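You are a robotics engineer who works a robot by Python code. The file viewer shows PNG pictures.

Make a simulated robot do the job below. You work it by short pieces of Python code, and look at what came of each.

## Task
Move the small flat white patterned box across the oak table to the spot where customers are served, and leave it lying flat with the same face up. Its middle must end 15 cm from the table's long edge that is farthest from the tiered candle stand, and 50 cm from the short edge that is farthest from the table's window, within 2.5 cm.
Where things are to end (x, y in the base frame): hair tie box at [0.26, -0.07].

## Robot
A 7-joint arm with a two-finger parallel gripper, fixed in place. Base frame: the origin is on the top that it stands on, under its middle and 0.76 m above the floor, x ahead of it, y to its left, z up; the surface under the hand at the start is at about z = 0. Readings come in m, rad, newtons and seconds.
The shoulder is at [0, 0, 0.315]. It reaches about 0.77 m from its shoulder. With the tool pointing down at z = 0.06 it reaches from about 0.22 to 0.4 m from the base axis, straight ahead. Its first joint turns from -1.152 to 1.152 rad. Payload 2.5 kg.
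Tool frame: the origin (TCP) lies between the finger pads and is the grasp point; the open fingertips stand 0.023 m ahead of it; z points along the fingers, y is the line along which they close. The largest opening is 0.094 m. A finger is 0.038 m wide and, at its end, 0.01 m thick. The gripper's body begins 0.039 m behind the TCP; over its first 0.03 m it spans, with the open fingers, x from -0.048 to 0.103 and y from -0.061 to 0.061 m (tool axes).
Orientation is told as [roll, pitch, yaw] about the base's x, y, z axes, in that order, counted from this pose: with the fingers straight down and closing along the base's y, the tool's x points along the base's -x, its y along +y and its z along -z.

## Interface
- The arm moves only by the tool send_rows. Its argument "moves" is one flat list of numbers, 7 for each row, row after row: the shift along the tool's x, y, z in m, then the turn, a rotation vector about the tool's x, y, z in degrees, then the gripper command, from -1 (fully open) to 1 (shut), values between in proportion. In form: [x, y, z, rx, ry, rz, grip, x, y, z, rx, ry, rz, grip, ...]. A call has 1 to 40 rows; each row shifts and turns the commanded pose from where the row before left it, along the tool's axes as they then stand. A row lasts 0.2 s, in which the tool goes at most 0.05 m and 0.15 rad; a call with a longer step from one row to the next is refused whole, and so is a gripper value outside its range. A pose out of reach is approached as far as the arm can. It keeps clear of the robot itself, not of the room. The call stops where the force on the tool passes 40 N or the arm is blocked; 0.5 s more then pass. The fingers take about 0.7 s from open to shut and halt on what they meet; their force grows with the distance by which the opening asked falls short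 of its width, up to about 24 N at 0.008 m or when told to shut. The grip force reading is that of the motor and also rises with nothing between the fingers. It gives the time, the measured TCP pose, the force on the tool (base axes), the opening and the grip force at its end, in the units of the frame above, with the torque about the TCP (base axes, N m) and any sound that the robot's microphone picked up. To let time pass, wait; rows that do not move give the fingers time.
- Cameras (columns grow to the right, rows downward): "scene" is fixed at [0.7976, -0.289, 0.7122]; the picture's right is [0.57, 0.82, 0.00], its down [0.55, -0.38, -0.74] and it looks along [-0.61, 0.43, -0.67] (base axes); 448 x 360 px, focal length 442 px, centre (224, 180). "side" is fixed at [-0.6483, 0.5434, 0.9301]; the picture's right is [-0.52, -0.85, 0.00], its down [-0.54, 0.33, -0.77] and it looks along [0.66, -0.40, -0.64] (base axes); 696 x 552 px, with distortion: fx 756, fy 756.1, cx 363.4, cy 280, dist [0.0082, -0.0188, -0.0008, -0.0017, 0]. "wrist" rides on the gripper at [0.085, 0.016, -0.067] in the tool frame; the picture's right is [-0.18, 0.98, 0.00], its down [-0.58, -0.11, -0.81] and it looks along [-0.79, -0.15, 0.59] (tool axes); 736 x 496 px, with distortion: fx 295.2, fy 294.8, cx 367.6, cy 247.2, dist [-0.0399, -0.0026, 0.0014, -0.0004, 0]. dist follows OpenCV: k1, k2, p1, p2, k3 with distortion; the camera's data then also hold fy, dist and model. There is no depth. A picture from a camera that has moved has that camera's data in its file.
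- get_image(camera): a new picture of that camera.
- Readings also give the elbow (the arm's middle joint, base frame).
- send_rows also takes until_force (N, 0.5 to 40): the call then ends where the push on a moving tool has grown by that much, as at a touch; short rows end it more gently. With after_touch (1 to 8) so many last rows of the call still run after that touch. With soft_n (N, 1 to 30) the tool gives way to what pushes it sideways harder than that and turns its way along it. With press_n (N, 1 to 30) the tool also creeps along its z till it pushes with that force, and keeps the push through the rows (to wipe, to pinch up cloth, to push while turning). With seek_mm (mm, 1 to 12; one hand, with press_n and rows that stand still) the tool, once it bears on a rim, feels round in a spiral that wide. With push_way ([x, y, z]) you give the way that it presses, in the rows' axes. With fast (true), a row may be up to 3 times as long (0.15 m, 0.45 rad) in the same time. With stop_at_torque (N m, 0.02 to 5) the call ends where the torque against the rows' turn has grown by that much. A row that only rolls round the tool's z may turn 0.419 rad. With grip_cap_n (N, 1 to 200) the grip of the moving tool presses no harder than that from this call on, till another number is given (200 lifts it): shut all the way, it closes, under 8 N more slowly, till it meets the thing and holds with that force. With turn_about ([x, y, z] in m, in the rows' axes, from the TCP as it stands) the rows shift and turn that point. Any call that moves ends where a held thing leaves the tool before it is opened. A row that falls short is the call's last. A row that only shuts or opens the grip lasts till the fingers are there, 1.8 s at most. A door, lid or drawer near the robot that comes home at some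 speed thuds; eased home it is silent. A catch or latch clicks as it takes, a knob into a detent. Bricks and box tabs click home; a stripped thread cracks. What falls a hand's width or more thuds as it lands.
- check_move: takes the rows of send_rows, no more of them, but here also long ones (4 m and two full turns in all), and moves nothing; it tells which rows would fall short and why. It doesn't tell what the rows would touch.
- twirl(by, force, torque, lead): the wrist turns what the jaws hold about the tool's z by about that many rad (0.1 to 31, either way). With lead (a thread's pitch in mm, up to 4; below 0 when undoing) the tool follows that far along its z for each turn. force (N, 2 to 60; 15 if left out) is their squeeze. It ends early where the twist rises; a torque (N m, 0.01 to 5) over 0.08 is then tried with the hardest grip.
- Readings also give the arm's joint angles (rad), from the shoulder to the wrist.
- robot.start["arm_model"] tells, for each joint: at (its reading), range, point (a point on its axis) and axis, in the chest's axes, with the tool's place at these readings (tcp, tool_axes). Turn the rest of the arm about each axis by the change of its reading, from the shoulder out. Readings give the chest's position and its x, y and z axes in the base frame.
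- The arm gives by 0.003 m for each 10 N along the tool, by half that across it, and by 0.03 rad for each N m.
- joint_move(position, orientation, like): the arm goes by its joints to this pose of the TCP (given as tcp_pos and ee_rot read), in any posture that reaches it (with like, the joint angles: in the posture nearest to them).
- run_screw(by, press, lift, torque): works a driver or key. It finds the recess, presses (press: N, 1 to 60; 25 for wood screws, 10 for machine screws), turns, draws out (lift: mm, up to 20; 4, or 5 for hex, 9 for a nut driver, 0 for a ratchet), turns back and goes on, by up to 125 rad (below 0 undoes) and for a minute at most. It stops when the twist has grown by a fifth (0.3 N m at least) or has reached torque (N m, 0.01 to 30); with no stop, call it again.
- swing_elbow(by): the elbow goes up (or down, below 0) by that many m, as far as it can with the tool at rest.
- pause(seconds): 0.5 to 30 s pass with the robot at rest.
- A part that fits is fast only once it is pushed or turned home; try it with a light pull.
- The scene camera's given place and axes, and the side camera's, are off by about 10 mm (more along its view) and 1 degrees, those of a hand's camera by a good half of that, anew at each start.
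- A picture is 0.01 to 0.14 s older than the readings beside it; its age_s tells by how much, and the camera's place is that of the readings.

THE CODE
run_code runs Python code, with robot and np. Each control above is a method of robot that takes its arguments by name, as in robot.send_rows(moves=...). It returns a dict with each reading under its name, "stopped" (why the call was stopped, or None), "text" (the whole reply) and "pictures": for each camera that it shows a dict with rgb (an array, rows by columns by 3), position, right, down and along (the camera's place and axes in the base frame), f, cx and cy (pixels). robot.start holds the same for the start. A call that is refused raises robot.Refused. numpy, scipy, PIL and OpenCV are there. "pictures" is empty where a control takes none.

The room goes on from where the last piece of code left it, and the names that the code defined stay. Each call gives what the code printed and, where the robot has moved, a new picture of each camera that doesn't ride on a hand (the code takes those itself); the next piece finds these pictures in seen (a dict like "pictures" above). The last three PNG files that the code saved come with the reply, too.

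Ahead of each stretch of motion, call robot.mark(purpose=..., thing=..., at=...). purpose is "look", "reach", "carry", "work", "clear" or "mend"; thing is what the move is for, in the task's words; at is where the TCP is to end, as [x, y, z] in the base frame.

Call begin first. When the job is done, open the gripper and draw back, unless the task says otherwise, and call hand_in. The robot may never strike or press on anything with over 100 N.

Request:
begin()

```text
The code runs in /workdir/runs/start0.
t: 0.0
tcp_pos: [0.3641, -0.0637, 0.2965]
ee_rot: [0.002, 0.001, 0.0]
ft_force: [1.1, -0.8, 0.8]
wrist_torque: [-0.02, 0.03, 0.0]
gripper_width: 0.0939
grip_force: 0.0
joint angles: [0.169, 0.244, -0.007, 1.871, 0.002, 1.025, -0.176]
elbow: [0.0987, -0.0177, 0.6009]
chest position: [0.0, 0.0007, 0.3149]
chest axes: [[1.0, 0.0, 0.0], [0.0, 1.0, 0.0], [0.0, 0.0, 1.0]]
at 0 s; pictures: scene, side
```

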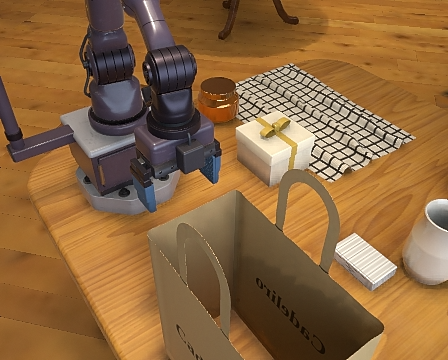

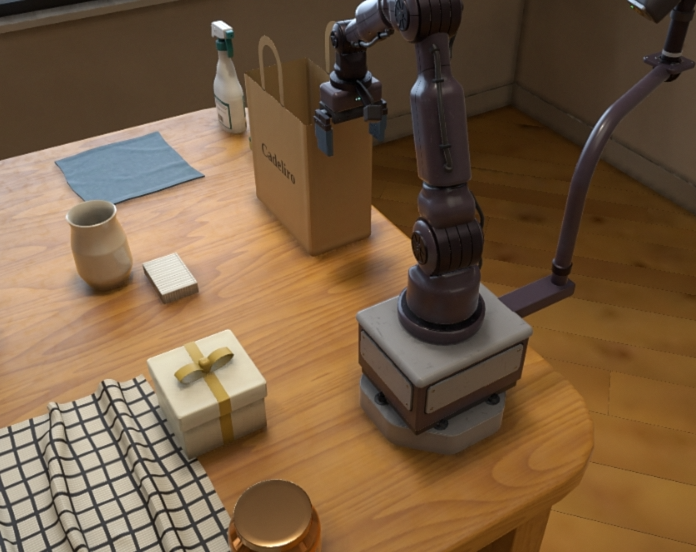

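```python
from PIL import Image
import cv2
print(robot.start.keys())
print(robot.start['text'])
print(robot.start['arm_model'])
P={}
for c in ['scene','side','wrist']:
    r=robot.get_image(camera=c)
    p=r['pictures'][c]; P[c]=p
    print(c,{k:v for k,v in p.items() if k!='rgb'})
    im=Image.fromarray(p['rgb']); im=im.resize((im.width*2,im.height*2),Image.LANCZOS); im.save(f'{c}0.png')
```

```text
dict_keys(['stopped', 'text', 't', 'tcp_pos', 'ee_rot', 'ft_force', 'wrist_torque', 'gripper_width', 'grip_force', 'joint angles', 'elbow', 'chest position', 'chest axes', 'pictures', 'arm_model'])
t: 0.0
tcp_pos: [0.3641, -0.0637, 0.2965]
ee_rot: [0.002, 0.001, 0.0]
ft_force: [1.1, -0.8, 0.8]
wrist_torque: [-0.02, 0.03, 0.0]
gripper_width: 0.0939
grip_force: 0.0
joint angles: [0.169, 0.244, -0.007, 1.871, 0.002, 1.025, -0.176]
elbow: [0.0987, -0.0177, 0.6009]
chest position: [0.0, 0.0007, 0.3149]
chest axes: [[1.0, 0.0, 0.0], [0.0, 1.0, 0.0], [0.0, 0.0, 1.0]]
{'at': [0.16895, 0.24522, -0.00628, 1.87134, 0.00175, 1.02503, -0.17593], 'range': [[-1.11701, 1.11701], [-1.46608, 2.05949], [-2.56563, 2.56563], [0.03491, 2.56563], [-2.86234, 2.86234], [-2.00713, 2.00713], [-3.00197, 3.00197]], 'point': [[0.0, 0.0, -0.115], [0.0, 0.0, 0.0], [0.0215, -0.0037, 0.0873], [0.0979, -0.0169, 0.2844], [0.1927, -0.0337, 0.258], [0.3644, -0.0642, 0.1521], [0.3644, -0.0642, 0.0881]], 'axis': [[0.0, 0.0, -1.0], [0.1681, 0.9858, 0.0], [0.2393, -0.0408, 0.9701], [0.1741, 0.9847, -0.0015], [0.8415, -0.1496, -0.5191], [0.1751, 0.9846, 0.0], [0.0, 0.0, -1.0]], 'slides': [False, False, False, False, False, False, False], 'tcp': [0.3644, -0.0642, -0.0189], 'tool_axes': [[-1.0, 0.0, 0.0], [0.0, 1.0, 0.0], [0.0, 0.0, -1.0]]}
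scene {'position': array([ 0.7976, -0.289 ,  0.7122]), 'right': array([0.5746, 0.8185, 0.    ]), 'down': array([ 0.5478, -0.3845, -0.743 ]), 'along': array([-0.6081,  0.4269, -0.6693]), 'f': 441.9, 'cx': 224.0, 'cy': 180.0, 'age_s': 0.071}
side {'position': array([-0.6483,  0.5434,  0.9301]), 'right': array([-0.5232, -0.8522,  0.    ]), 'down': array([-0.5444,  0.3343, -0.7693]), 'along': array([ 0.6556, -0.4025, -0.6388]), 'f': 756.0, 'cx': 363.4, 'cy': 280.0, 'fy': 756.1, 'dist': array([ 0.0082, -0.0188, -0.0008, -0.0017,  0.    ]), 'model': 'radial', 'age_s': 0.071}
wrist {'position': array([ 0.2808, -0.0482,  0.362 ]), 'right': array([ 1.847e-01,  9.828e-01, -4.000e-04]), 'down': array([ 0.5816, -0.109 ,  0.8061]), 'along': array([ 0.7922, -0.1491, -0.5917]), 'f': 295.2, 'cx': 367.6, 'cy': 247.2, 'fy': 294.8, 'dist': array([-0.0399, -0.0026,  0.0014, -0.0004,  0.    ]), 'model': 'radial', 'age_s': 0.088}
at 0 s; pictures: scene0.png, side0.png, wrist0.png
```

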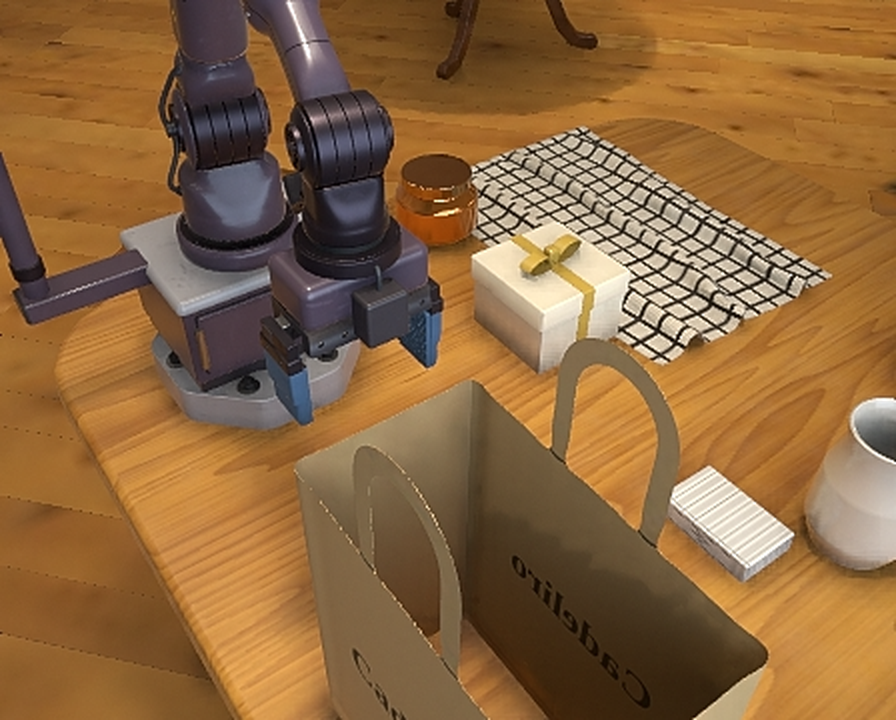

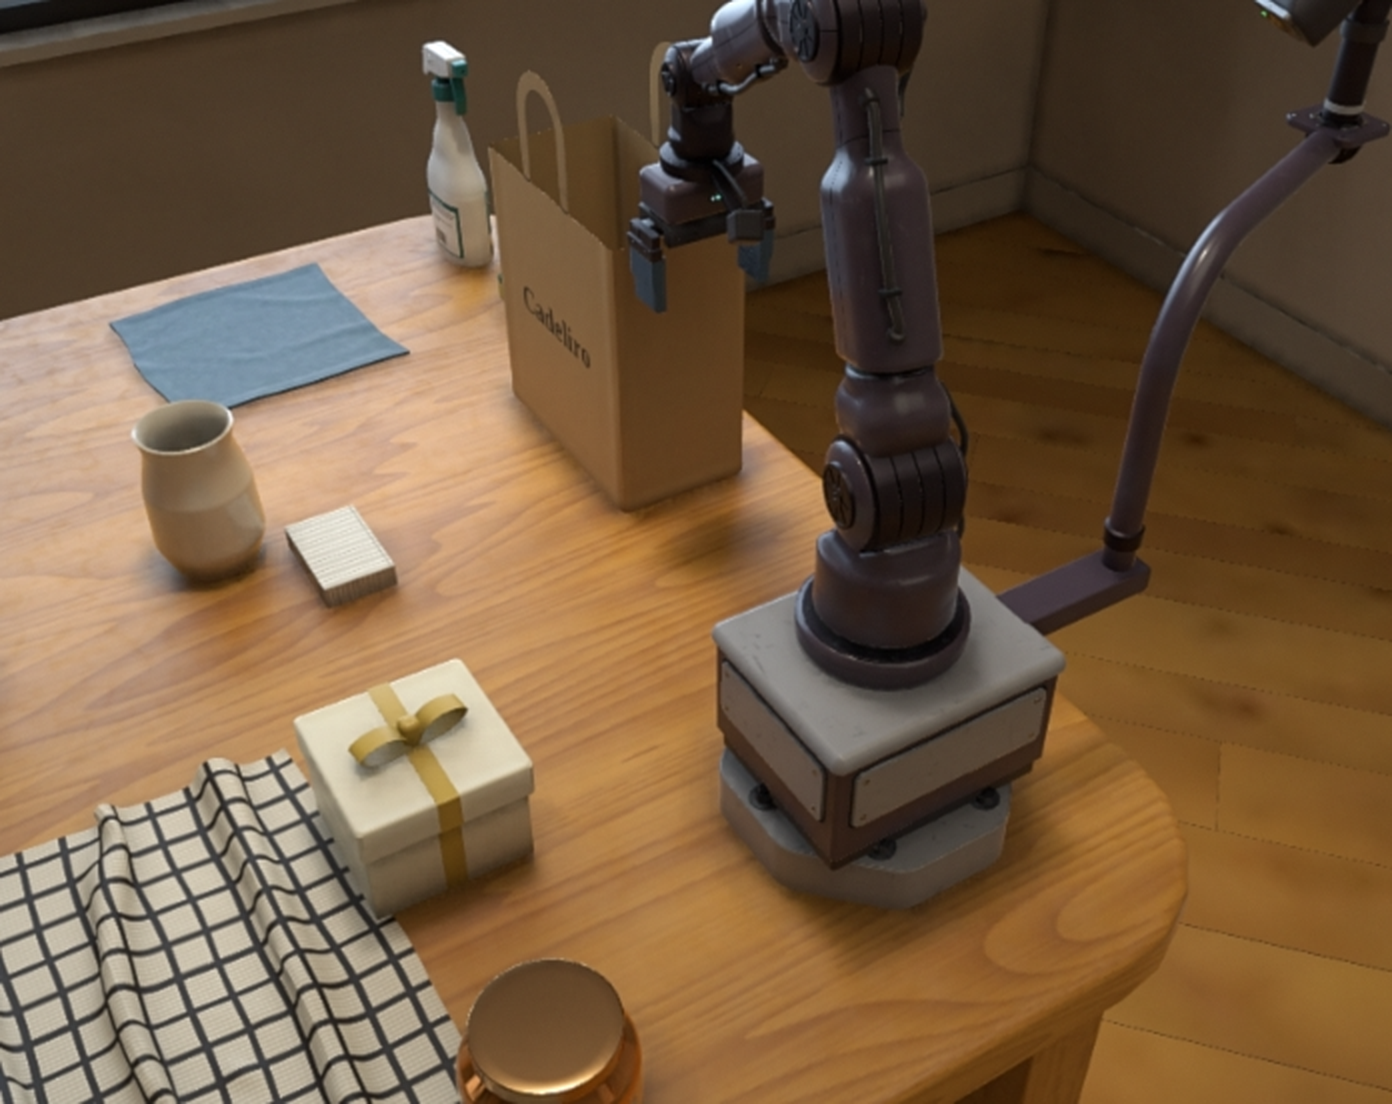

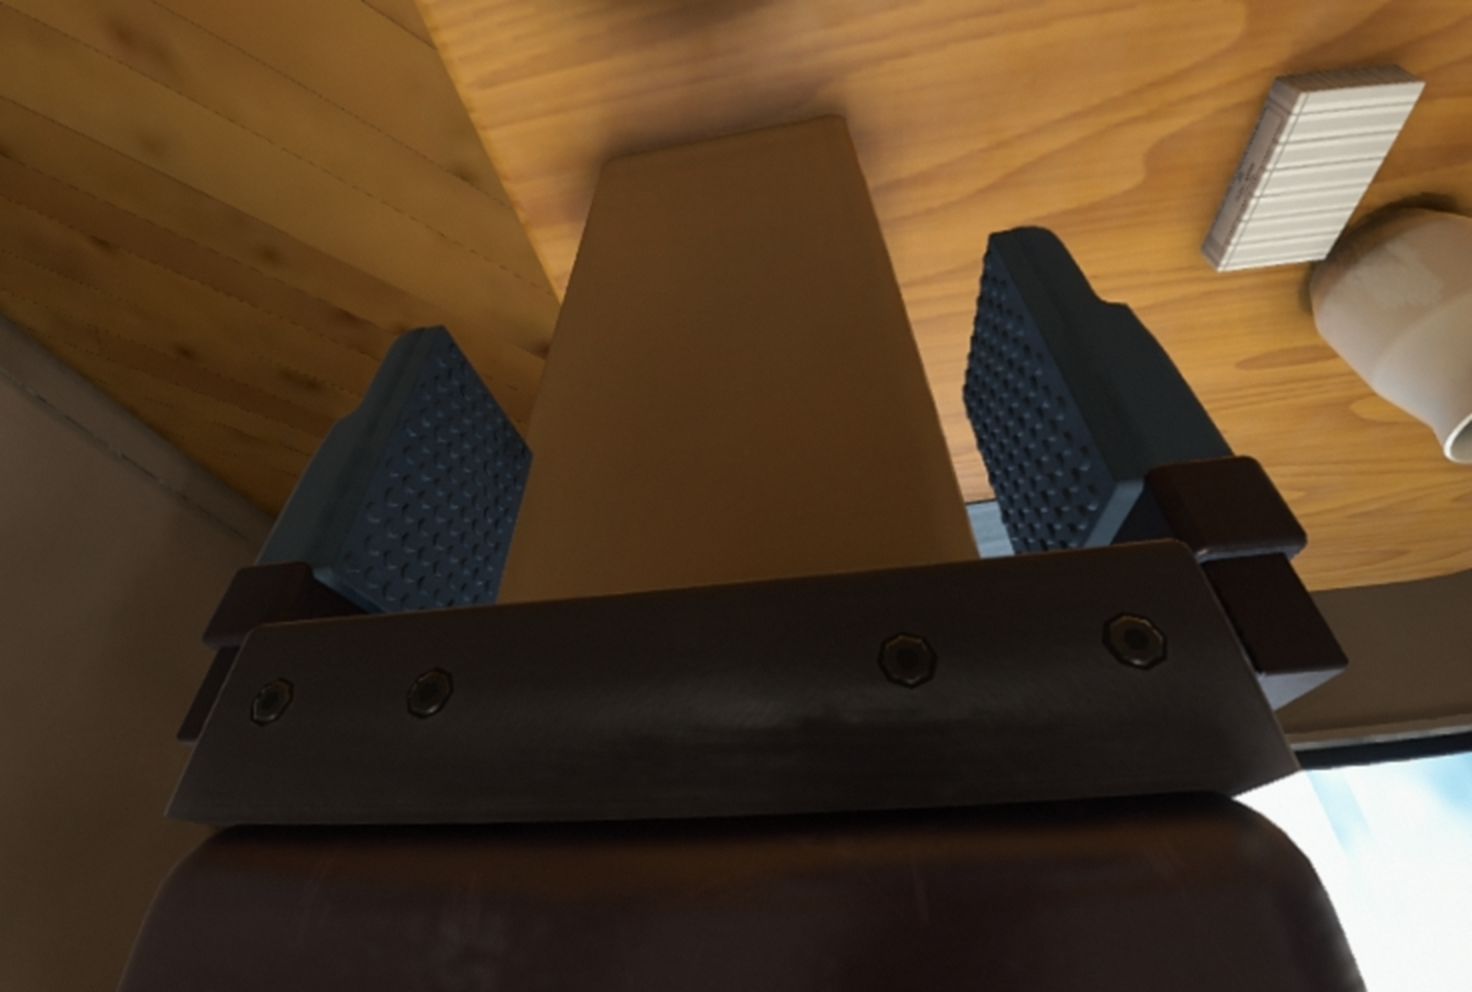

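```python
def ray(p,u,v):
    K=np.array([[p['f'],0,p['cx']],[0,p.get('fy',p['f']),p['cy']],[0,0,1]])
    d=np.array(p.get('dist',np.zeros(5)),float)
    x,y=cv2.undistortPoints(np.array([[[u,v]]],float),K,d)[0,0]
    r=x*np.array(p['right'])+y*np.array(p['down'])+np.array(p['along'])
    return np.array(p['position']),r/np.linalg.norm(r)
def onz(p,u,v,z=0):
    o,r=ray(p,u,v); return o+r*(z-o[2])/r[2]
def proj(p,X):
    K=np.array([[p['f'],0,p['cx']],[0,p.get('fy',p['f']),p['cy']],[0,0,1]])
    d=np.array(p.get('dist',np.zeros(5)),float)
    X=np.atleast_2d(X)-np.array(p['position'])
    Xc=np.stack([X@p['right'],X@p['down'],X@p['along']],1)
    return cv2.projectPoints(Xc,np.zeros(3),np.zeros(3),K,d)[0][:,0]
def tri(obs):
    A=np.zeros((3,3));b=np.zeros(3)
    for p,u,v in obs:
        o,r=ray(p,u,v);M=np.eye(3)-np.outer(r,r);A+=M;b+=M@o
    X=np.linalg.solve(A,b)
    return X,[np.linalg.norm(np.cross(X-ray(*o)[0],ray(*o)[1])) for o in obs]
def crop(p,x0,y0,x1,y1,s,name):
    im=Image.fromarray(p['rgb']).crop((x0,y0,x1,y1)).resize(((x1-x0)*s,(y1-y0)*s),Image.BICUBIC); im.save(name)
crop(P['scene'],320,220,420,300,10,'a.png')
crop(P['side'],125,240,225,320,10,'b.png')
crop(P['wrist'],586,20,736,150,7,'c.png')
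```

```text
at 0 s; pictures: a.png, b.png, c.png
```

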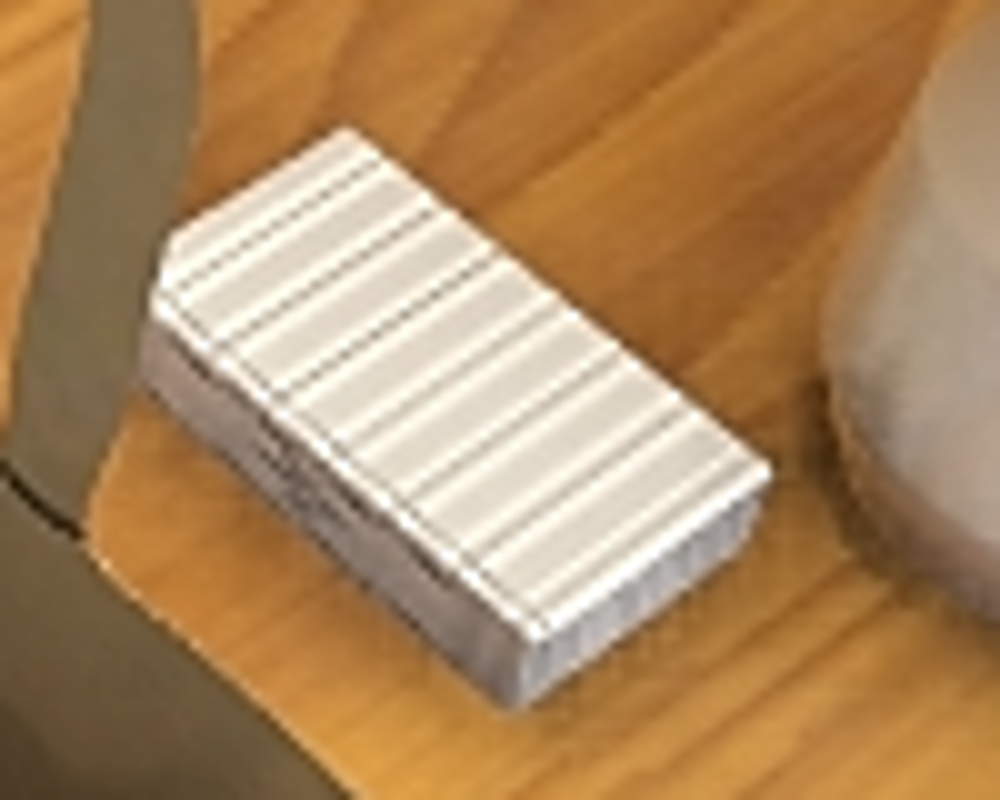

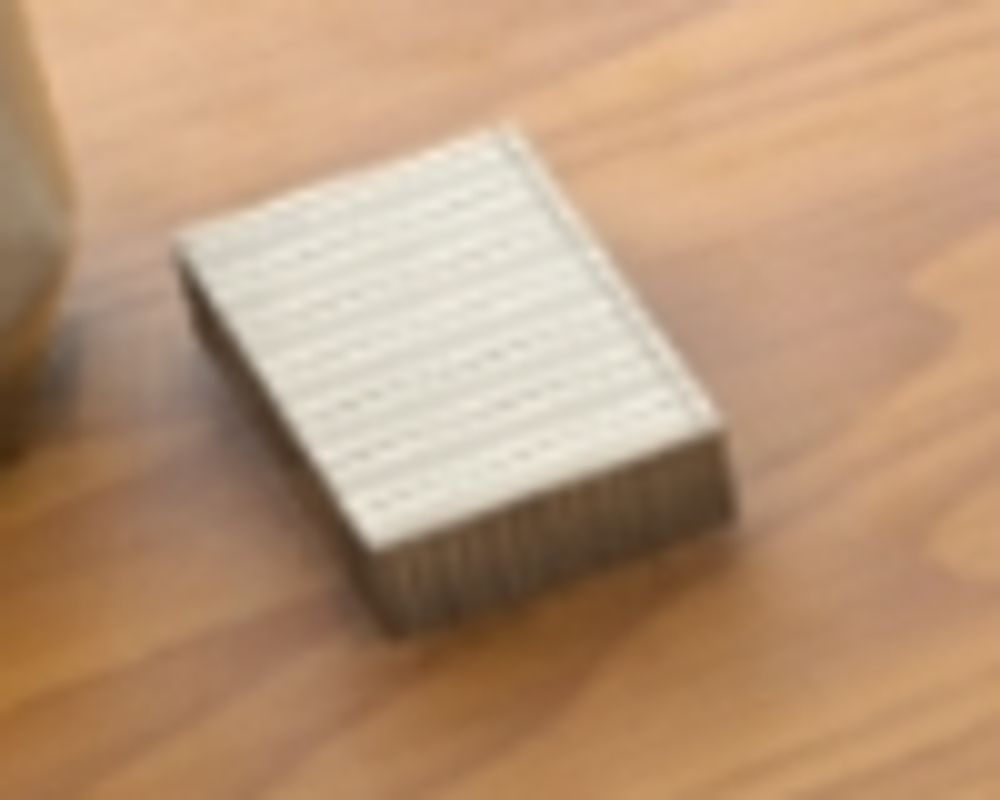

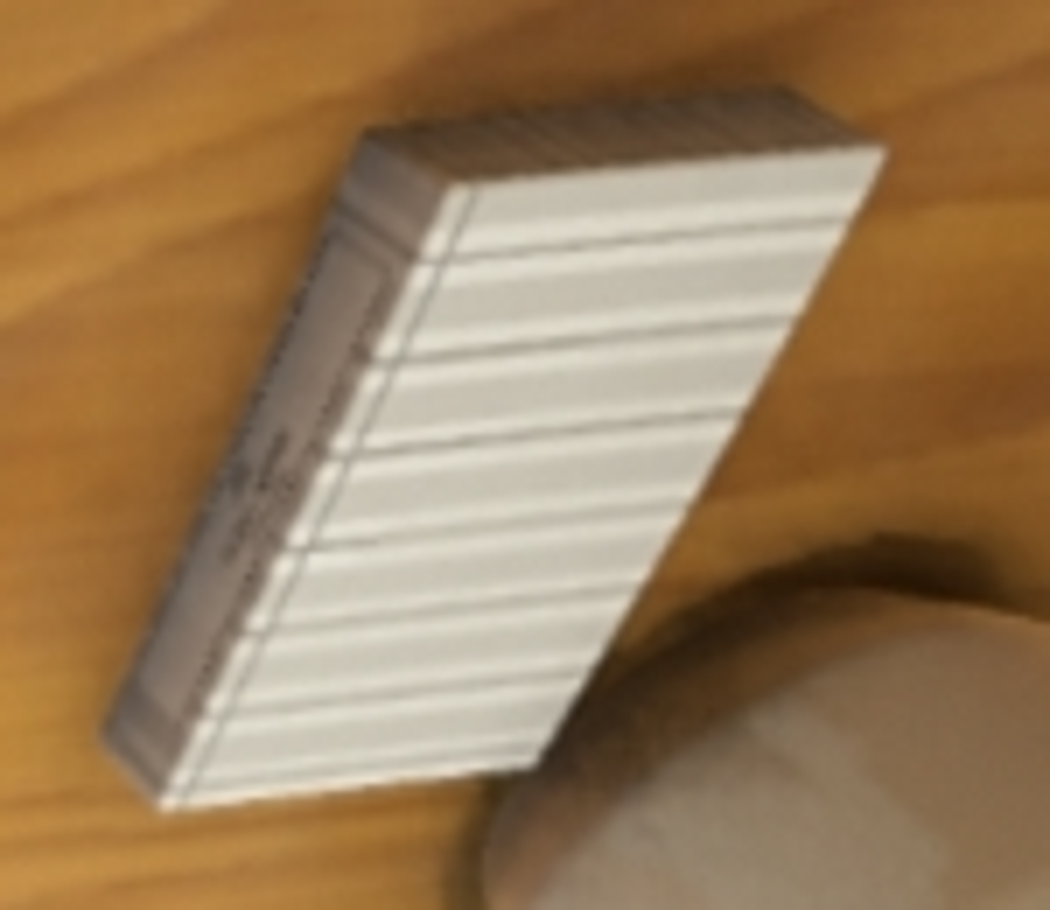

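```python
S,D,W=P['scene'],P['side'],P['wrist']
sc=lambda x,y:(S,320+x/10-.5,220+y/10-.5)
sd=lambda x,y:(D,125+x/10-.5,240+y/10-.5)
wr=lambda x,y:(W,586+x/7-.5,20+y/7-.5)
C={'near-right(-x,-y)':[sd(724,422),wr(450,185)],
 'near-left(-x,+y)':[sc(345,125),sd(374,552),wr(888,147)],
 'far-left':[sc(775,470),sd(172,243),wr(538,768)],
 'far-right':[sc(535,640),sd(510,120),wr(162,810)],
 'bot near-right':[sd(738,522),wr(362,132)],
 'bot near-left':[sd(394,640),wr(785,86)],
 'bot far-right':[sc(517,712),wr(102,742)]}
for k,o in C.items():
    X,e=tri(o); print(k,X.round(4),np.round(e,4))
    for q in o: print('    ',onz(*q,z=0 if 'bot' in k else .022).round(4))
print('bag bottom')
for q in [(D,312,254),(D,370.5,235),(D,256,195),(W,303,80),(W,422,57)]: print(onz(*q).round(3))
print('bag top')
print(tri([(S,236,190),(D,307,125)]))
print(tri([(S,384,327),(D,245,73)]))
print('handle',tri([(S,295,170),(D,265,36)]))
print('vase')
for q in [(D,92,213)]:
    for z in (.1,.12,.14): print(onz(*q,z=z).round(3),onz(S,445,215,z=z).round(3))
print('table edge')
for q in [(D,372,206),(D,410,241),(D,535,350),(D,570,380),(S,32,200),(S,75,280),(S,120,357),(W,210,2),(W,245,80),(W,279,150),(D,565,490),(D,500,525),(D,2,160),(D,210,108)]: print(q[1:],onz(*q).round(3))
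print('gift')
print(tri([(S,313,137),(D,228,330)]),tri([(S,272,156),(D,228,330)]),tri([(S,236,129),(D,266,382)]),tri([(S,313,137),(D,148,360)]))
```

```text
near-right(-x,-y) [0.4481 0.2352 0.0118] [0.0047 0.0047]
     [0.4425 0.2396 0.022 ]
     [0.4389 0.2227 0.022 ]
near-left(-x,+y) [0.448  0.3013 0.0085] [0.009  0.0075 0.0041]
     [0.4559 0.2787 0.022 ]
     [0.4409 0.3083 0.022 ]
     [0.4392 0.2916 0.022 ]
far-left [0.5597 0.3026 0.0082] [0.0087 0.006  0.0034]
     [0.5639 0.2803 0.022 ]
     [0.5486 0.3096 0.022 ]
     [0.5494 0.2933 0.022 ]
far-right [0.5602 0.2321 0.0088] [0.0085 0.0073 0.0025]
     [0.5635 0.2126 0.022 ]
     [0.5516 0.2402 0.022 ]
     [0.5488 0.2238 0.022 ]
bot near-right [ 0.4492  0.2357 -0.0133] [0.0045 0.0045]
     [0.4398 0.2411 0.    ]
     [0.4392 0.2217 0.    ]
bot near-left [ 0.4475  0.3043 -0.0108] [0.0047 0.0047]
     [0.4415 0.3082 0.    ]
     [ 0.4385  0.2896 -0.    ]
bot far-right [ 0.5586  0.2299 -0.0165] [0.0041 0.0041]
     [0.5649 0.2132 0.    ]
     [0.5481 0.2227 0.    ]
bag bottom
[0.43  0.003 0.   ]
[ 0.423 -0.132  0.   ]
[0.683 0.006 0.   ]
[ 0.423 -0.153  0.   ]
[ 0.424 -0.013  0.   ]
bag top
(array([ 0.43508574, -0.0087918 ,  0.28152448]), [np.float64(0.004022096537259866), np.float64(0.004022096537259832)])
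(array([ 0.69542192, -0.00555712,  0.2789464 ]), [np.float64(0.0019450085220612233), np.float64(0.0019450085220611667)])
handle (array([ 0.54963983, -0.00378186,  0.40157501]), [np.float64(0.014116513054111003), np.float64(0.014116513054110963)])
vase
[0.647 0.359 0.1  ] [0.564 0.388 0.1  ]
[0.616 0.363 0.12 ] [0.572 0.366 0.12 ]
[0.585 0.368 0.14 ] [0.58  0.344 0.14 ]
table edge
(372, 206) [ 0.512 -0.191  0.   ]
(410, 241) [ 0.363 -0.19  -0.   ]
(535, 350) [-0.011 -0.197  0.   ]
(570, 380) [-0.095 -0.199 -0.   ]
(32, 200) [-0.046 -0.234  0.   ]
(75, 280) [ 0.221 -0.235  0.   ]
(120, 357) [ 0.412 -0.23   0.   ]
(210, 2) [ 0.331 -0.217  0.   ]
(245, 80) [ 0.409 -0.22   0.   ]
(279, 150) [ 0.509 -0.221  0.   ]
(565, 490) [-0.251 -0.043  0.   ]
(500, 525) [-0.246  0.074  0.   ]
(2, 160) [1.134 0.454 0.   ]
(210, 108) [ 1.125 -0.07   0.   ]
gift
(array([0.23612233, 0.3000688 , 0.10987157]), [np.float64(0.04139946147988698), np.float64(0.041399461479886844)]) (array([0.22301041, 0.25713034, 0.0817875 ]), [np.float64(0.007885276247341168), np.float64(0.007885276247341167)]) (array([0.09002601, 0.25341822, 0.08015592]), [np.float64(0.008048756772016661), np.float64(0.008048756772016703)]) (array([0.22251569, 0.38857102, 0.08126933]), [np.float64(0.010716739504714), np.float64(0.010716739504714004)])
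at 0 s; pictures: none, as the robot has not moved
```

```python
from scipy.spatial.transform import Rotation as Ro
R0=np.diag([-1.,1,-1])
def Rof(e): return Ro.from_euler('xyz',e).as_matrix()@R0
def row(p0,Ra,p1,Rb,g):
    return list(Ra.T@(np.array(p1)-p0))+list(np.degrees(Ro.from_matrix(Ra.T@Rb).as_rotvec()))+[g]
p0=np.array(robot.start['tcp_pos']);Ra=Rof(robot.start['ee_rot'])
wp=[[.35,.12,.28],[.47,.25,.15],[.49,.258,.026],[.49,.258,.08],[.3,.1,.08],[.255,-.07,.08],[.255,-.07,.026],[.255,-.07,.15]]
m=[];p=p0;R=Ra
for w in wp:
    m+=row(p,R,w,R0,-1);p=np.array(w);R=R0
print(robot.check_move(moves=[float(x) for x in m])['text'])
crop(D,50,185,160,305,8,'a.png')
crop(S,120,110,240,230,8,'b.png')
crop(D,300,60,410,170,8,'c.png')
```

```text
every row is in reach
at 0 s; pictures: scene, side, a.png, b.png, c.png
```

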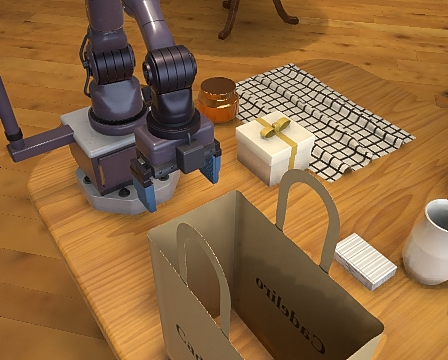

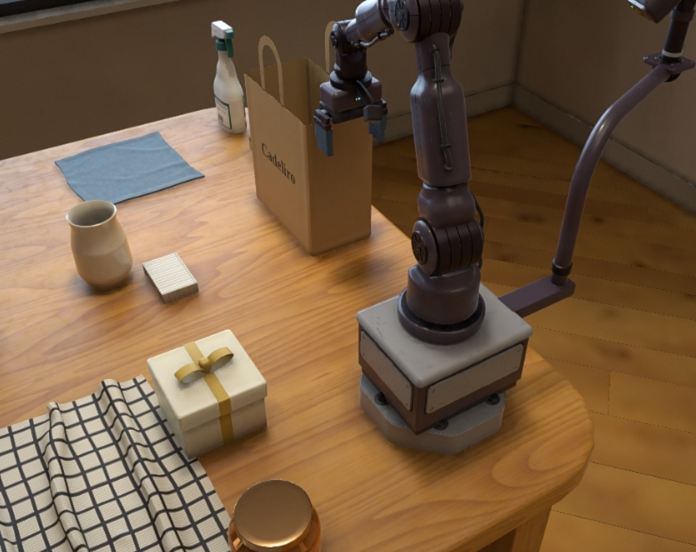

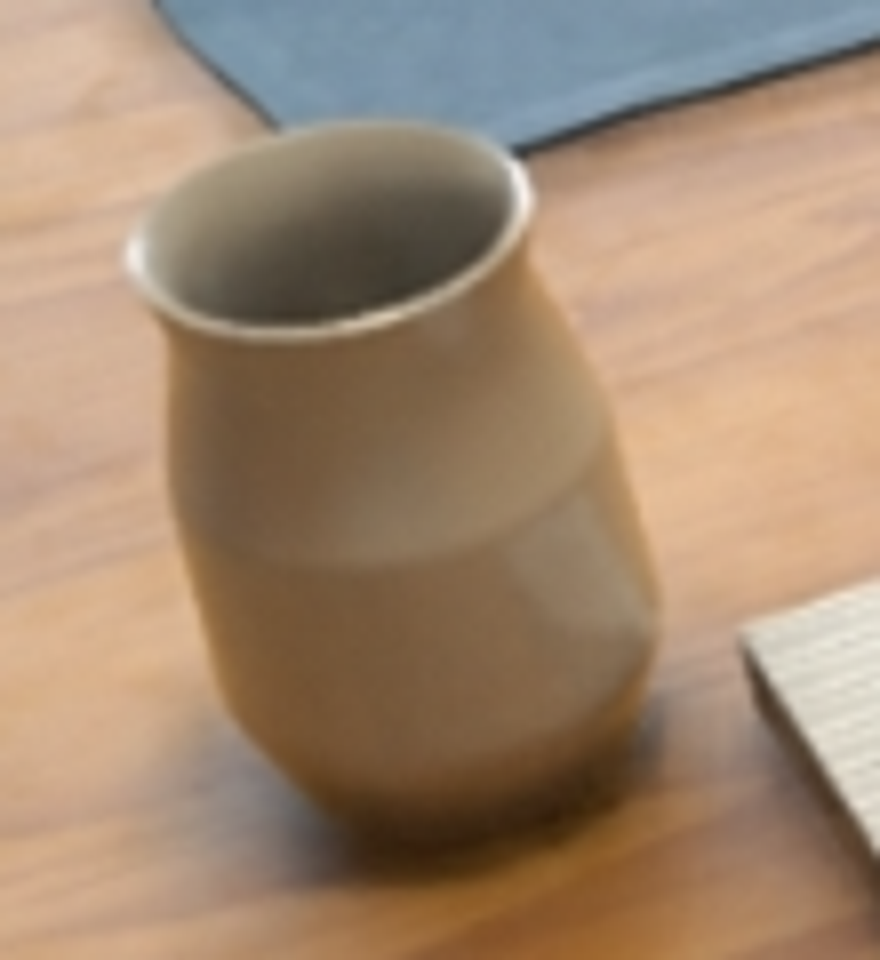

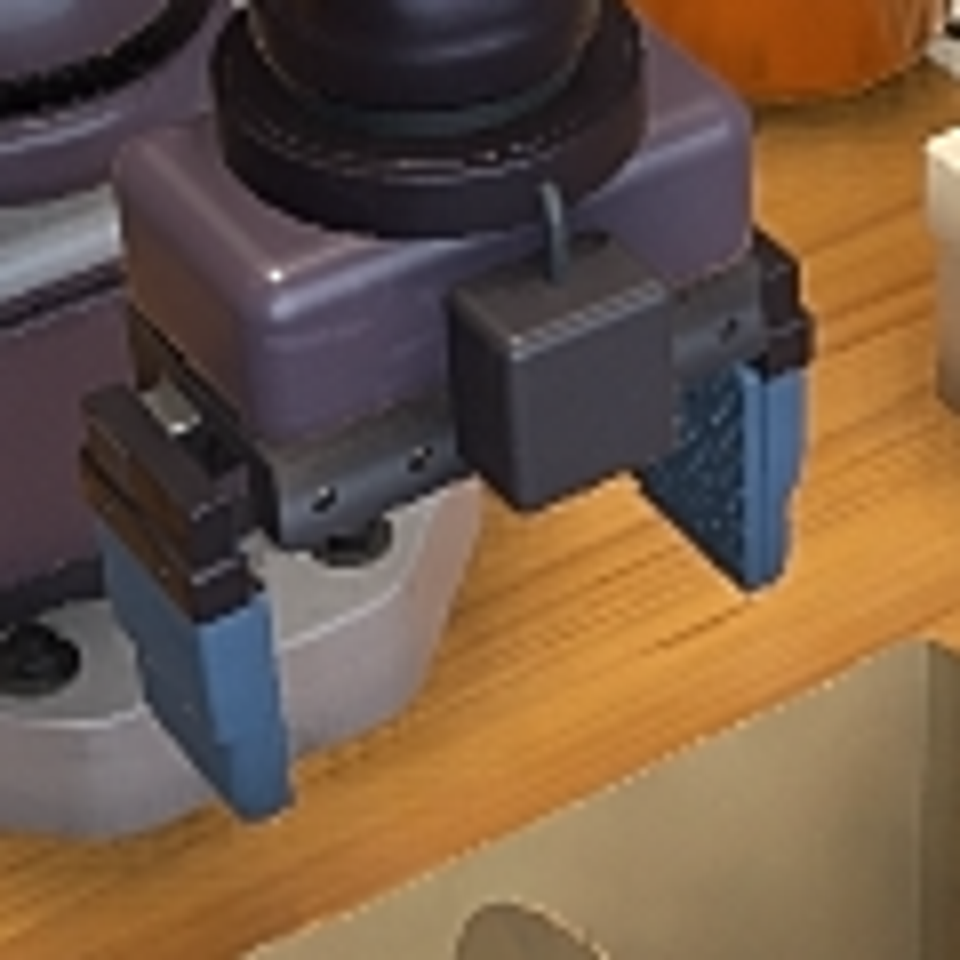

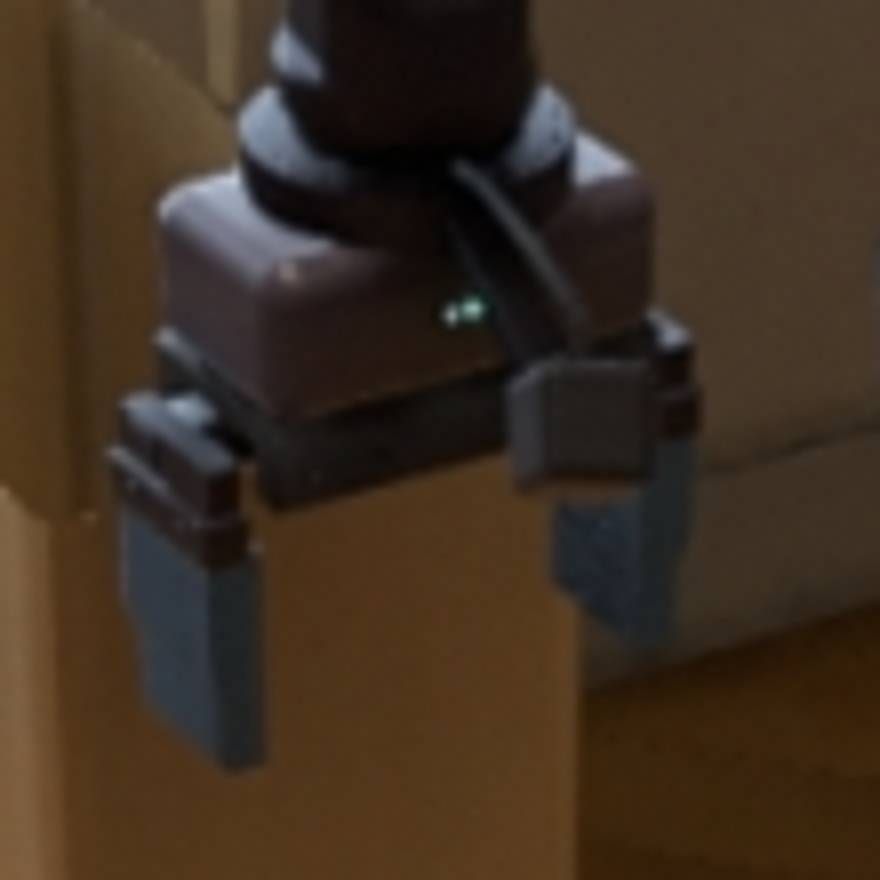

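```python
from scipy.optimize import least_squares
def corr(p,x,Rt=None):
    q=dict(p); t=np.array(x[:3]); rv=np.array(x[3:6])
    if Rt is not None: t=Rt@t; rv=Rt@rv
    R=Ro.from_rotvec(rv).as_matrix()
    q['position']=p['position']+t
    for k in('right','down','along'): q[k]=R@p[k]
    return q
def boxpt(b,sx,sy,top):
    c,s=np.cos(b[2]),np.sin(b[2]);dx,dy=sx*b[3]/2,sy*b[4]/2
    return np.array([b[0]+c*dx-s*dy,b[1]+s*dx+c*dy,b[5]*top])
S['n']=0;D['n']=1;W['n']=2;W['Rt']=Ra
keys={'near-right(-x,-y)':(-1,-1,1),'near-left(-x,+y)':(-1,1,1),'far-left':(1,1,1),'far-right':(1,-1,1),'bot near-right':(-1,-1,0),'bot near-left':(-1,1,0),'bot far-right':(1,-1,0)}
BO=[(keys[k],o) for k in C for o in C[k]]
tp=lambda x,y,z:p0+Ra@np.array([x,y,z])
s8=lambda x,y:(S,120+x/8-.5,110+y/8-.5); d8=lambda x,y:(D,300+x/8-.5,60+y/8-.5)
FX=[(tp(-.019,-.047,.023),s8(293,805)),(tp(-.019,.047,.023),s8(745,592)),(tp(.019,.047,.023),d8(266,765)),(tp(.019,-.047,.023),d8(632,655)),(tp(-.019,-.047,.023),d8(553,585)),
 (tp(.019,-.047,.023),(W,443/2-.5,325/2-.5)),(tp(.019,.047,.023),(W,990/2-.5,233/2-.5)),(tp(-.019,-.047,.023),(W,532/2-.5,455/2-.5)),(tp(-.019,.047,.023),(W,963/2-.5,395/2-.5))]
def cam(p,x): return corr(p,x[6*p['n']:6*p['n']+6],p.get('Rt'))
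def res(x):
    r=[]
    for i,(a,b) in enumerate([(.008,.012),(.008,.012),(.005,.007)]):
        r+=list(x[6*i:6*i+3]/a)+list(x[6*i+3:6*i+6]/b)
    for k,(p,u,v) in BO: r+=list((proj(cam(p,x),boxpt(x[18:],*k))[0]-[u,v])/.7)
    for X,(p,u,v) in FX: r+=list((proj(cam(p,x),X)[0]-[u,v])/(3 if p['n']==2 else 1))
    return np.array(r)
x0=np.r_[np.zeros(18),.497,.258,0,.11,.069,.022]
sol=least_squares(res,x0,x_scale=.01);X=sol.x
np.set_printoptions(suppress=True,precision=4,linewidth=150)
print(X[:18].reshape(3,6),X[18:]);print(sol.fun.round(1))
print(np.sqrt(np.diag(np.linalg.inv(sol.jac.T@sol.jac)))[18:])
Sc,Dc,Wc=[cam(p,X) for p in (S,D,W)]
# vase rim: circle fit
rim=[(Dc,50+x/8-.5,185+y/8-.5) for x,y in[(124,262),(534,195),(370,120),(290,342),(200,170),(460,285)]]+[(Sc,424.5,208),(Sc,430,201),(Sc,440,198.3),(Sc,433,223),(Wc,721.5,222),(Wc,728,230.5)]
def rr(v): return [np.hypot(*(onz(*o,z=v[2])[:2]-v[:2]))-v[3] for o in rim]
v=least_squares(rr,[.59,.355,.14,.045]);print('vase',v.x,v.fun)
o,r=ray(Dc,50+660/8,185+610/8);print('belly radius',abs(np.cross(r[:2]/np.linalg.norm(r[:2]),v.x[:2]-o[:2])))
for q in [(Dc,372,206),(Dc,535,350),(Sc,32,200),(Sc,120,357),(Wc,210,2),(Wc,279,150),(Dc,565,490),(Dc,500,525),(Dc,312,254),(Wc,422,57)]: print(q[1:],onz(*q).round(3))
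```

```text
[[-0.0038  0.0036  0.0041  0.0043  0.006  -0.0037]
 [ 0.0014 -0.0032  0.0005 -0.0092 -0.001  -0.0026]
 [-0.0092  0.0013  0.0008 -0.0035  0.0022 -0.0011]] [0.5012 0.259  0.0073 0.1088 0.0684 0.0234]
[-0.5  0.5  0.5  0.4  0.5 -0.3  0.2 -0.4  0.1 -0.8 -0.1 -0.2 -1.8  0.3  0.2 -0.5  0.3 -0.2 -0.1  0.4 -0.   0.9  0.1 -0.   0.  -0.5 -0.1 -0.2 -0.1
 -0.3  0.  -0.8 -0.5 -0.8  0.7  0.1 -0.2  0.8 -0.1  0.3  0.3 -0.4  0.2 -0.3  0.1  0.6  0.5 -0.  -0.7  0.2 -0.   0.   0.5 -0.4 -0.6  0.2  0.1  0.1
  0.6  0.  -0.9 -0.2  0.1 -0.5 -0.4 -0.3  0.8  0.1 -0.3  1.1]
[0.0023 0.0021 0.0062 0.0007 0.0006 0.0007]
vase [0.5808 0.3576 0.1482 0.0436] [ 0.0002  0.0018  0.0006  0.0013 -0.0015 -0.0014 -0.0001 -0.0003  0.0002 -0.0023  0.0013  0.0001]
belly radius 0.051906526085223254
(372, 206) [ 0.523 -0.213  0.   ]
(535, 350) [-0.005 -0.217  0.   ]
(32, 200) [-0.066 -0.224  0.   ]
(120, 357) [ 0.4   -0.221  0.   ]
(210, 2) [ 0.339 -0.214  0.   ]
(279, 150) [ 0.517 -0.217 -0.   ]
(565, 490) [-0.247 -0.059  0.   ]
(500, 525) [-0.242  0.058  0.   ]
(312, 254) [ 0.439 -0.016  0.   ]
(422, 57) [ 0.432 -0.011  0.   ]
at 0 s; pictures: none, as the robot has not moved
```

```python
from math import comb
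def bez(ctrl,n,ease=True):
    ctrl=np.array(ctrl,float);k=len(ctrl)-1;t=np.linspace(0,1,600)
    c=sum(comb(k,i)*((1-t)**(k-i)*t**i)[:,None]*ctrl[i] for i in range(k+1))
    s=np.r_[0,np.cumsum(np.linalg.norm(np.diff(c,axis=0),axis=1))]
    u=np.arange(1,n+1)/n
    if ease: u=3*u**2-2*u**3
    return np.stack([np.interp(u*s[-1],s,c[:,j]) for j in range(3)],1)
def rows(p,R,pts,R1,g):
    m=[];rv=Ro.from_matrix(R.T@R1).as_rotvec();Rp=R
    for i,w in enumerate(pts):
        Rn=R@Ro.from_rotvec(rv*(i+1)/len(pts)).as_matrix()
        m+=row(p,Rp,w,Rn,g);p=w;Rp=Rn
    return [float(a) for a in m]
pre=np.array([.487,.257,.095])
pts=bez([p0,[.345,.10,.30],[.45,.245,.24],pre],16)
print(pts)
m=rows(p0,Ra,pts,R0,-1)
print(robot.check_move(moves=m)['text'])
robot.mark(purpose='reach',thing='small flat white patterned box',at=[.492,.259,.027])
r=robot.send_rows(moves=m);print(r['text'])
cmd=pre.copy();Rc=R0.copy()
W1=robot.get_image(camera='wrist')['pictures']['wrist']
W1['n']=2;W1['Rt']=Rof(r['ee_rot'])
crop(W1,0,0,736,496,2,'w.png')
print(proj(cam(W1,X),[boxpt(X[18:],*k) for k in keys.values()])*2+1)
```

```text
[[ 0.3636 -0.0587  0.2966]
 [ 0.3624 -0.0447  0.2966]
 [ 0.3618 -0.0229  0.296 ]
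 [ 0.363   0.0054  0.294 ]
 [ 0.3671  0.0384  0.2897]
 [ 0.3749  0.0743  0.2822]
 [ 0.3864  0.1109  0.2709]
 [ 0.4011  0.1463  0.2554]
 [ 0.4177  0.1784  0.2354]
 [ 0.435   0.2057  0.2117]
 [ 0.4511  0.2268  0.1853]
 [ 0.4647  0.2414  0.1584]
 [ 0.475   0.2502  0.1335]
 [ 0.4819  0.2547  0.1132]
 [ 0.4857  0.2566  0.0998]
 [ 0.487   0.257   0.095 ]]
every row is in reach
t: 3.6
tcp_pos: [0.4874, 0.2567, 0.0926]
ee_rot: [0.0, 0.003, 0.0]
ft_force: [0.0, 0.5, -1.3]
wrist_torque: [-0.01, 0.02, 0.04]
gripper_width: 0.0939
grip_force: 0.2
joint angles: [-0.433, 1.169, 0.112, 0.995, -0.124, 0.986, 0.546]
elbow: [0.2617, 0.121, 0.4039]
joints allow a turn about the tool's z of: [2.793, -3.84]
chest position: [0.0, 0.0007, 0.3149]
chest axes: [[1.0, 0.0, 0.0], [0.0, 1.0, 0.0], [0.0, 0.0, 1.0]]
[[523.1193  86.6817]
 [866.5163   7.6602]
 [873.9485 412.2582]
 [670.9106 439.1328]
 [546.3634  49.1647]
 [850.5908 -22.7449]
 [675.0418 391.5622]]
at 4 s; pictures: scene, side, w.png
```

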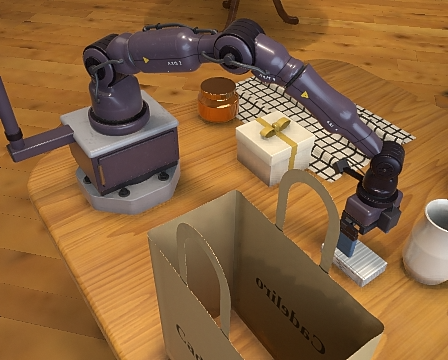

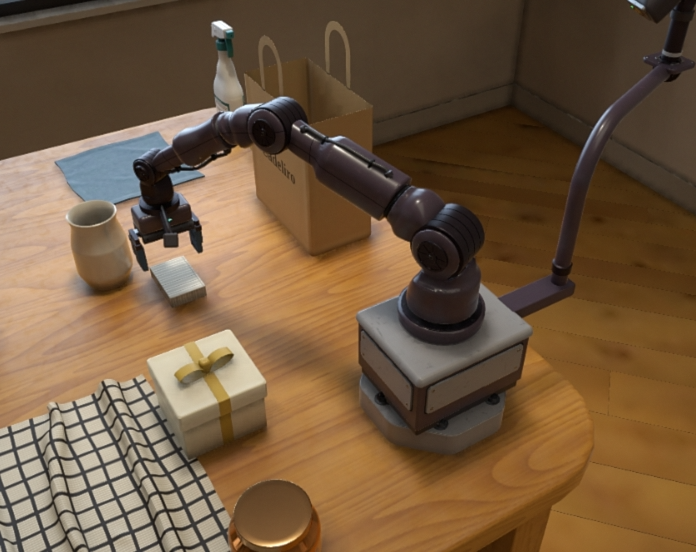

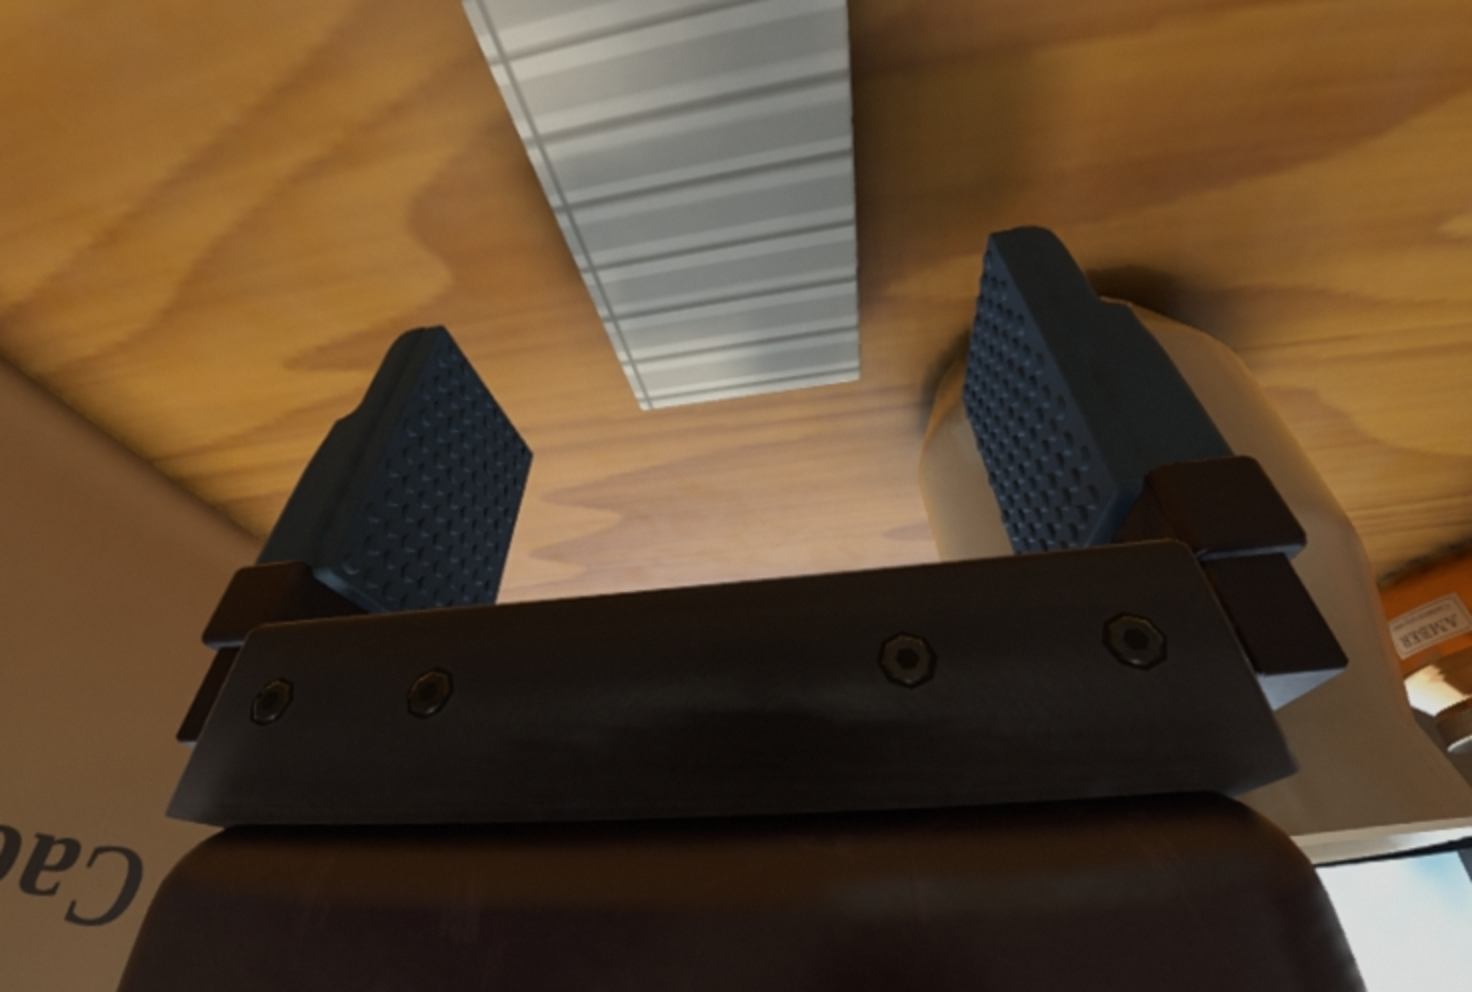

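```python
S1=robot.get_image(camera='scene')['pictures']['scene'];S1['n']=0
D1=robot.get_image(camera='side')['pictures']['side'];D1['n']=1
rr_=robot.get_image(camera='wrist');W2=rr_['pictures']['wrist'];print(rr_['text'])
print('wrist change',np.abs(cv2.blur(W2['rgb'],(5,5)).astype(int)-cv2.blur(W1['rgb'],(5,5))).max())
crop(S1,310,220,410,300,10,'a.png')
crop(D1,125,240,225,320,10,'b.png')
Image.fromarray(np.clip(np.abs(D1['rgb'].astype(int)-D['rgb'])*3,0,255).astype('uint8')).save('c.png')
Wc1=cam(W1,X)
for u,v in[(641,410),(860,379),(463,0),(847,0)]: print(onz(Wc1,u/2-.5,v/2-.5,.0234))
```

```text
taken
wrist change 130
[0.5404 0.2195 0.0234]
[0.5398 0.2894 0.0234]
[0.4311 0.22   0.0234]
[0.4447 0.2893 0.0234]
at 4 s; pictures: a.png, b.png, c.png
```

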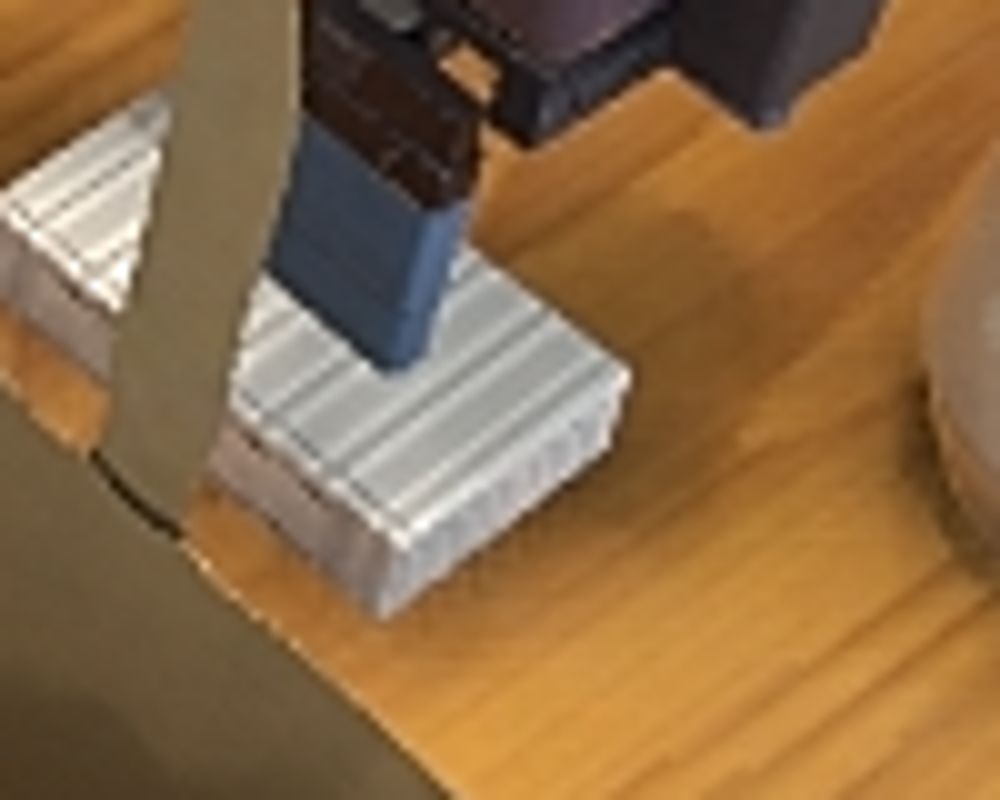

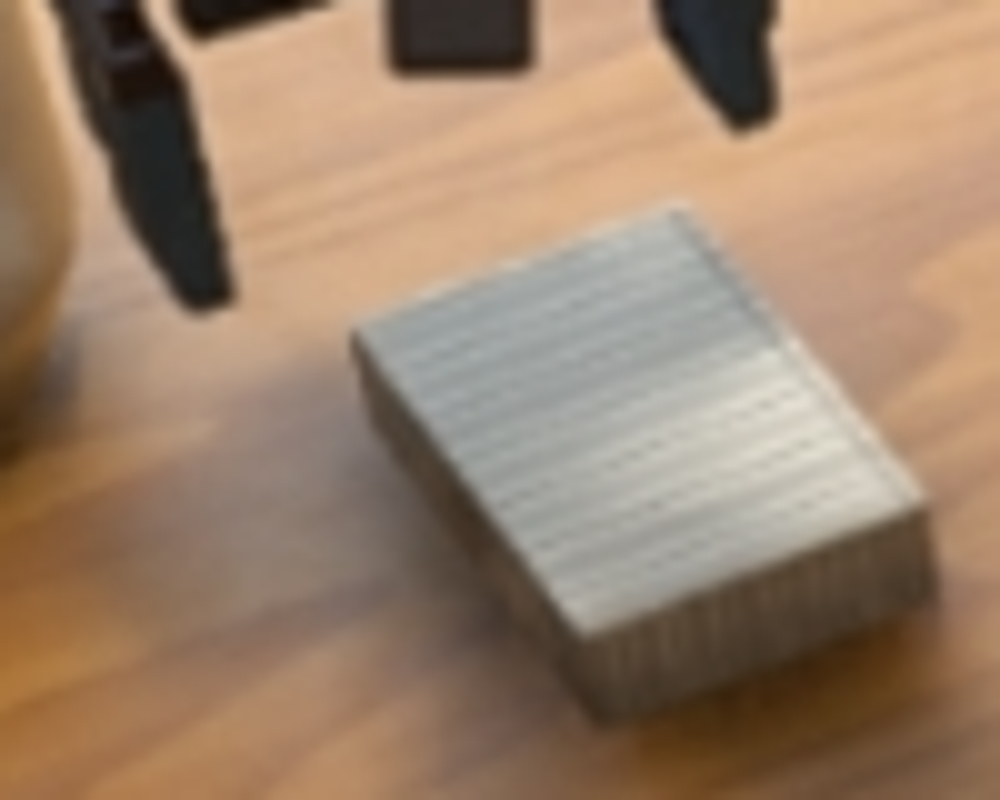

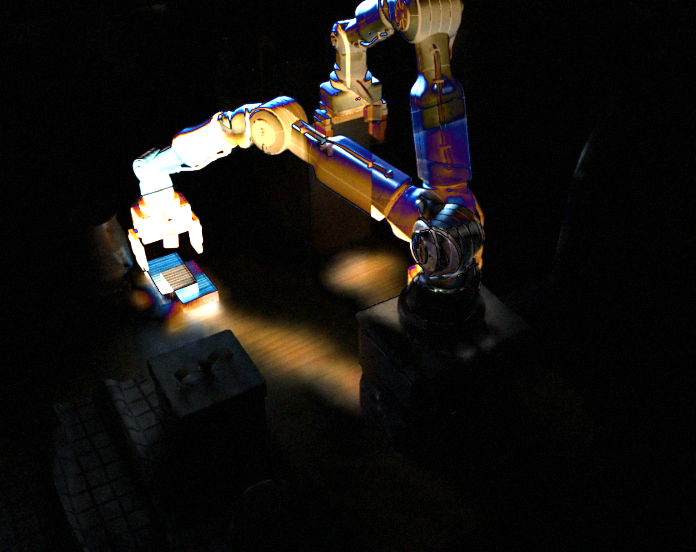

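```python
import time
def snap():
    o={}
    for i,c in enumerate(['scene','side','wrist']):
        o[c]=robot.get_image(camera=c)['pictures'][c];o[c]['n']=i
    o['wrist']['Rt']=R0
    return o
df=lambda a,b:np.abs(cv2.blur(a['rgb'],(5,5)).astype(int)-cv2.blur(b['rgb'],(5,5))).max()
A=snap();time.sleep(.6);B=snap()
print(df(A['wrist'],W2),df(A['side'],D1),df(A['wrist'],B['wrist']),df(A['side'],B['side']))
crop(B['scene'],290,210,390,290,10,'a.png')
crop(B['side'],140,245,240,325,10,'b.png')
crop(B['wrist'],0,0,736,496,2,'w.png')
print(B['wrist']['position'],W1['position'])
```

```text
15 2 8 2
[0.4023 0.2731 0.1598] [0.4024 0.2731 0.1596]
at 4 s; pictures: a.png, b.png, w.png
```

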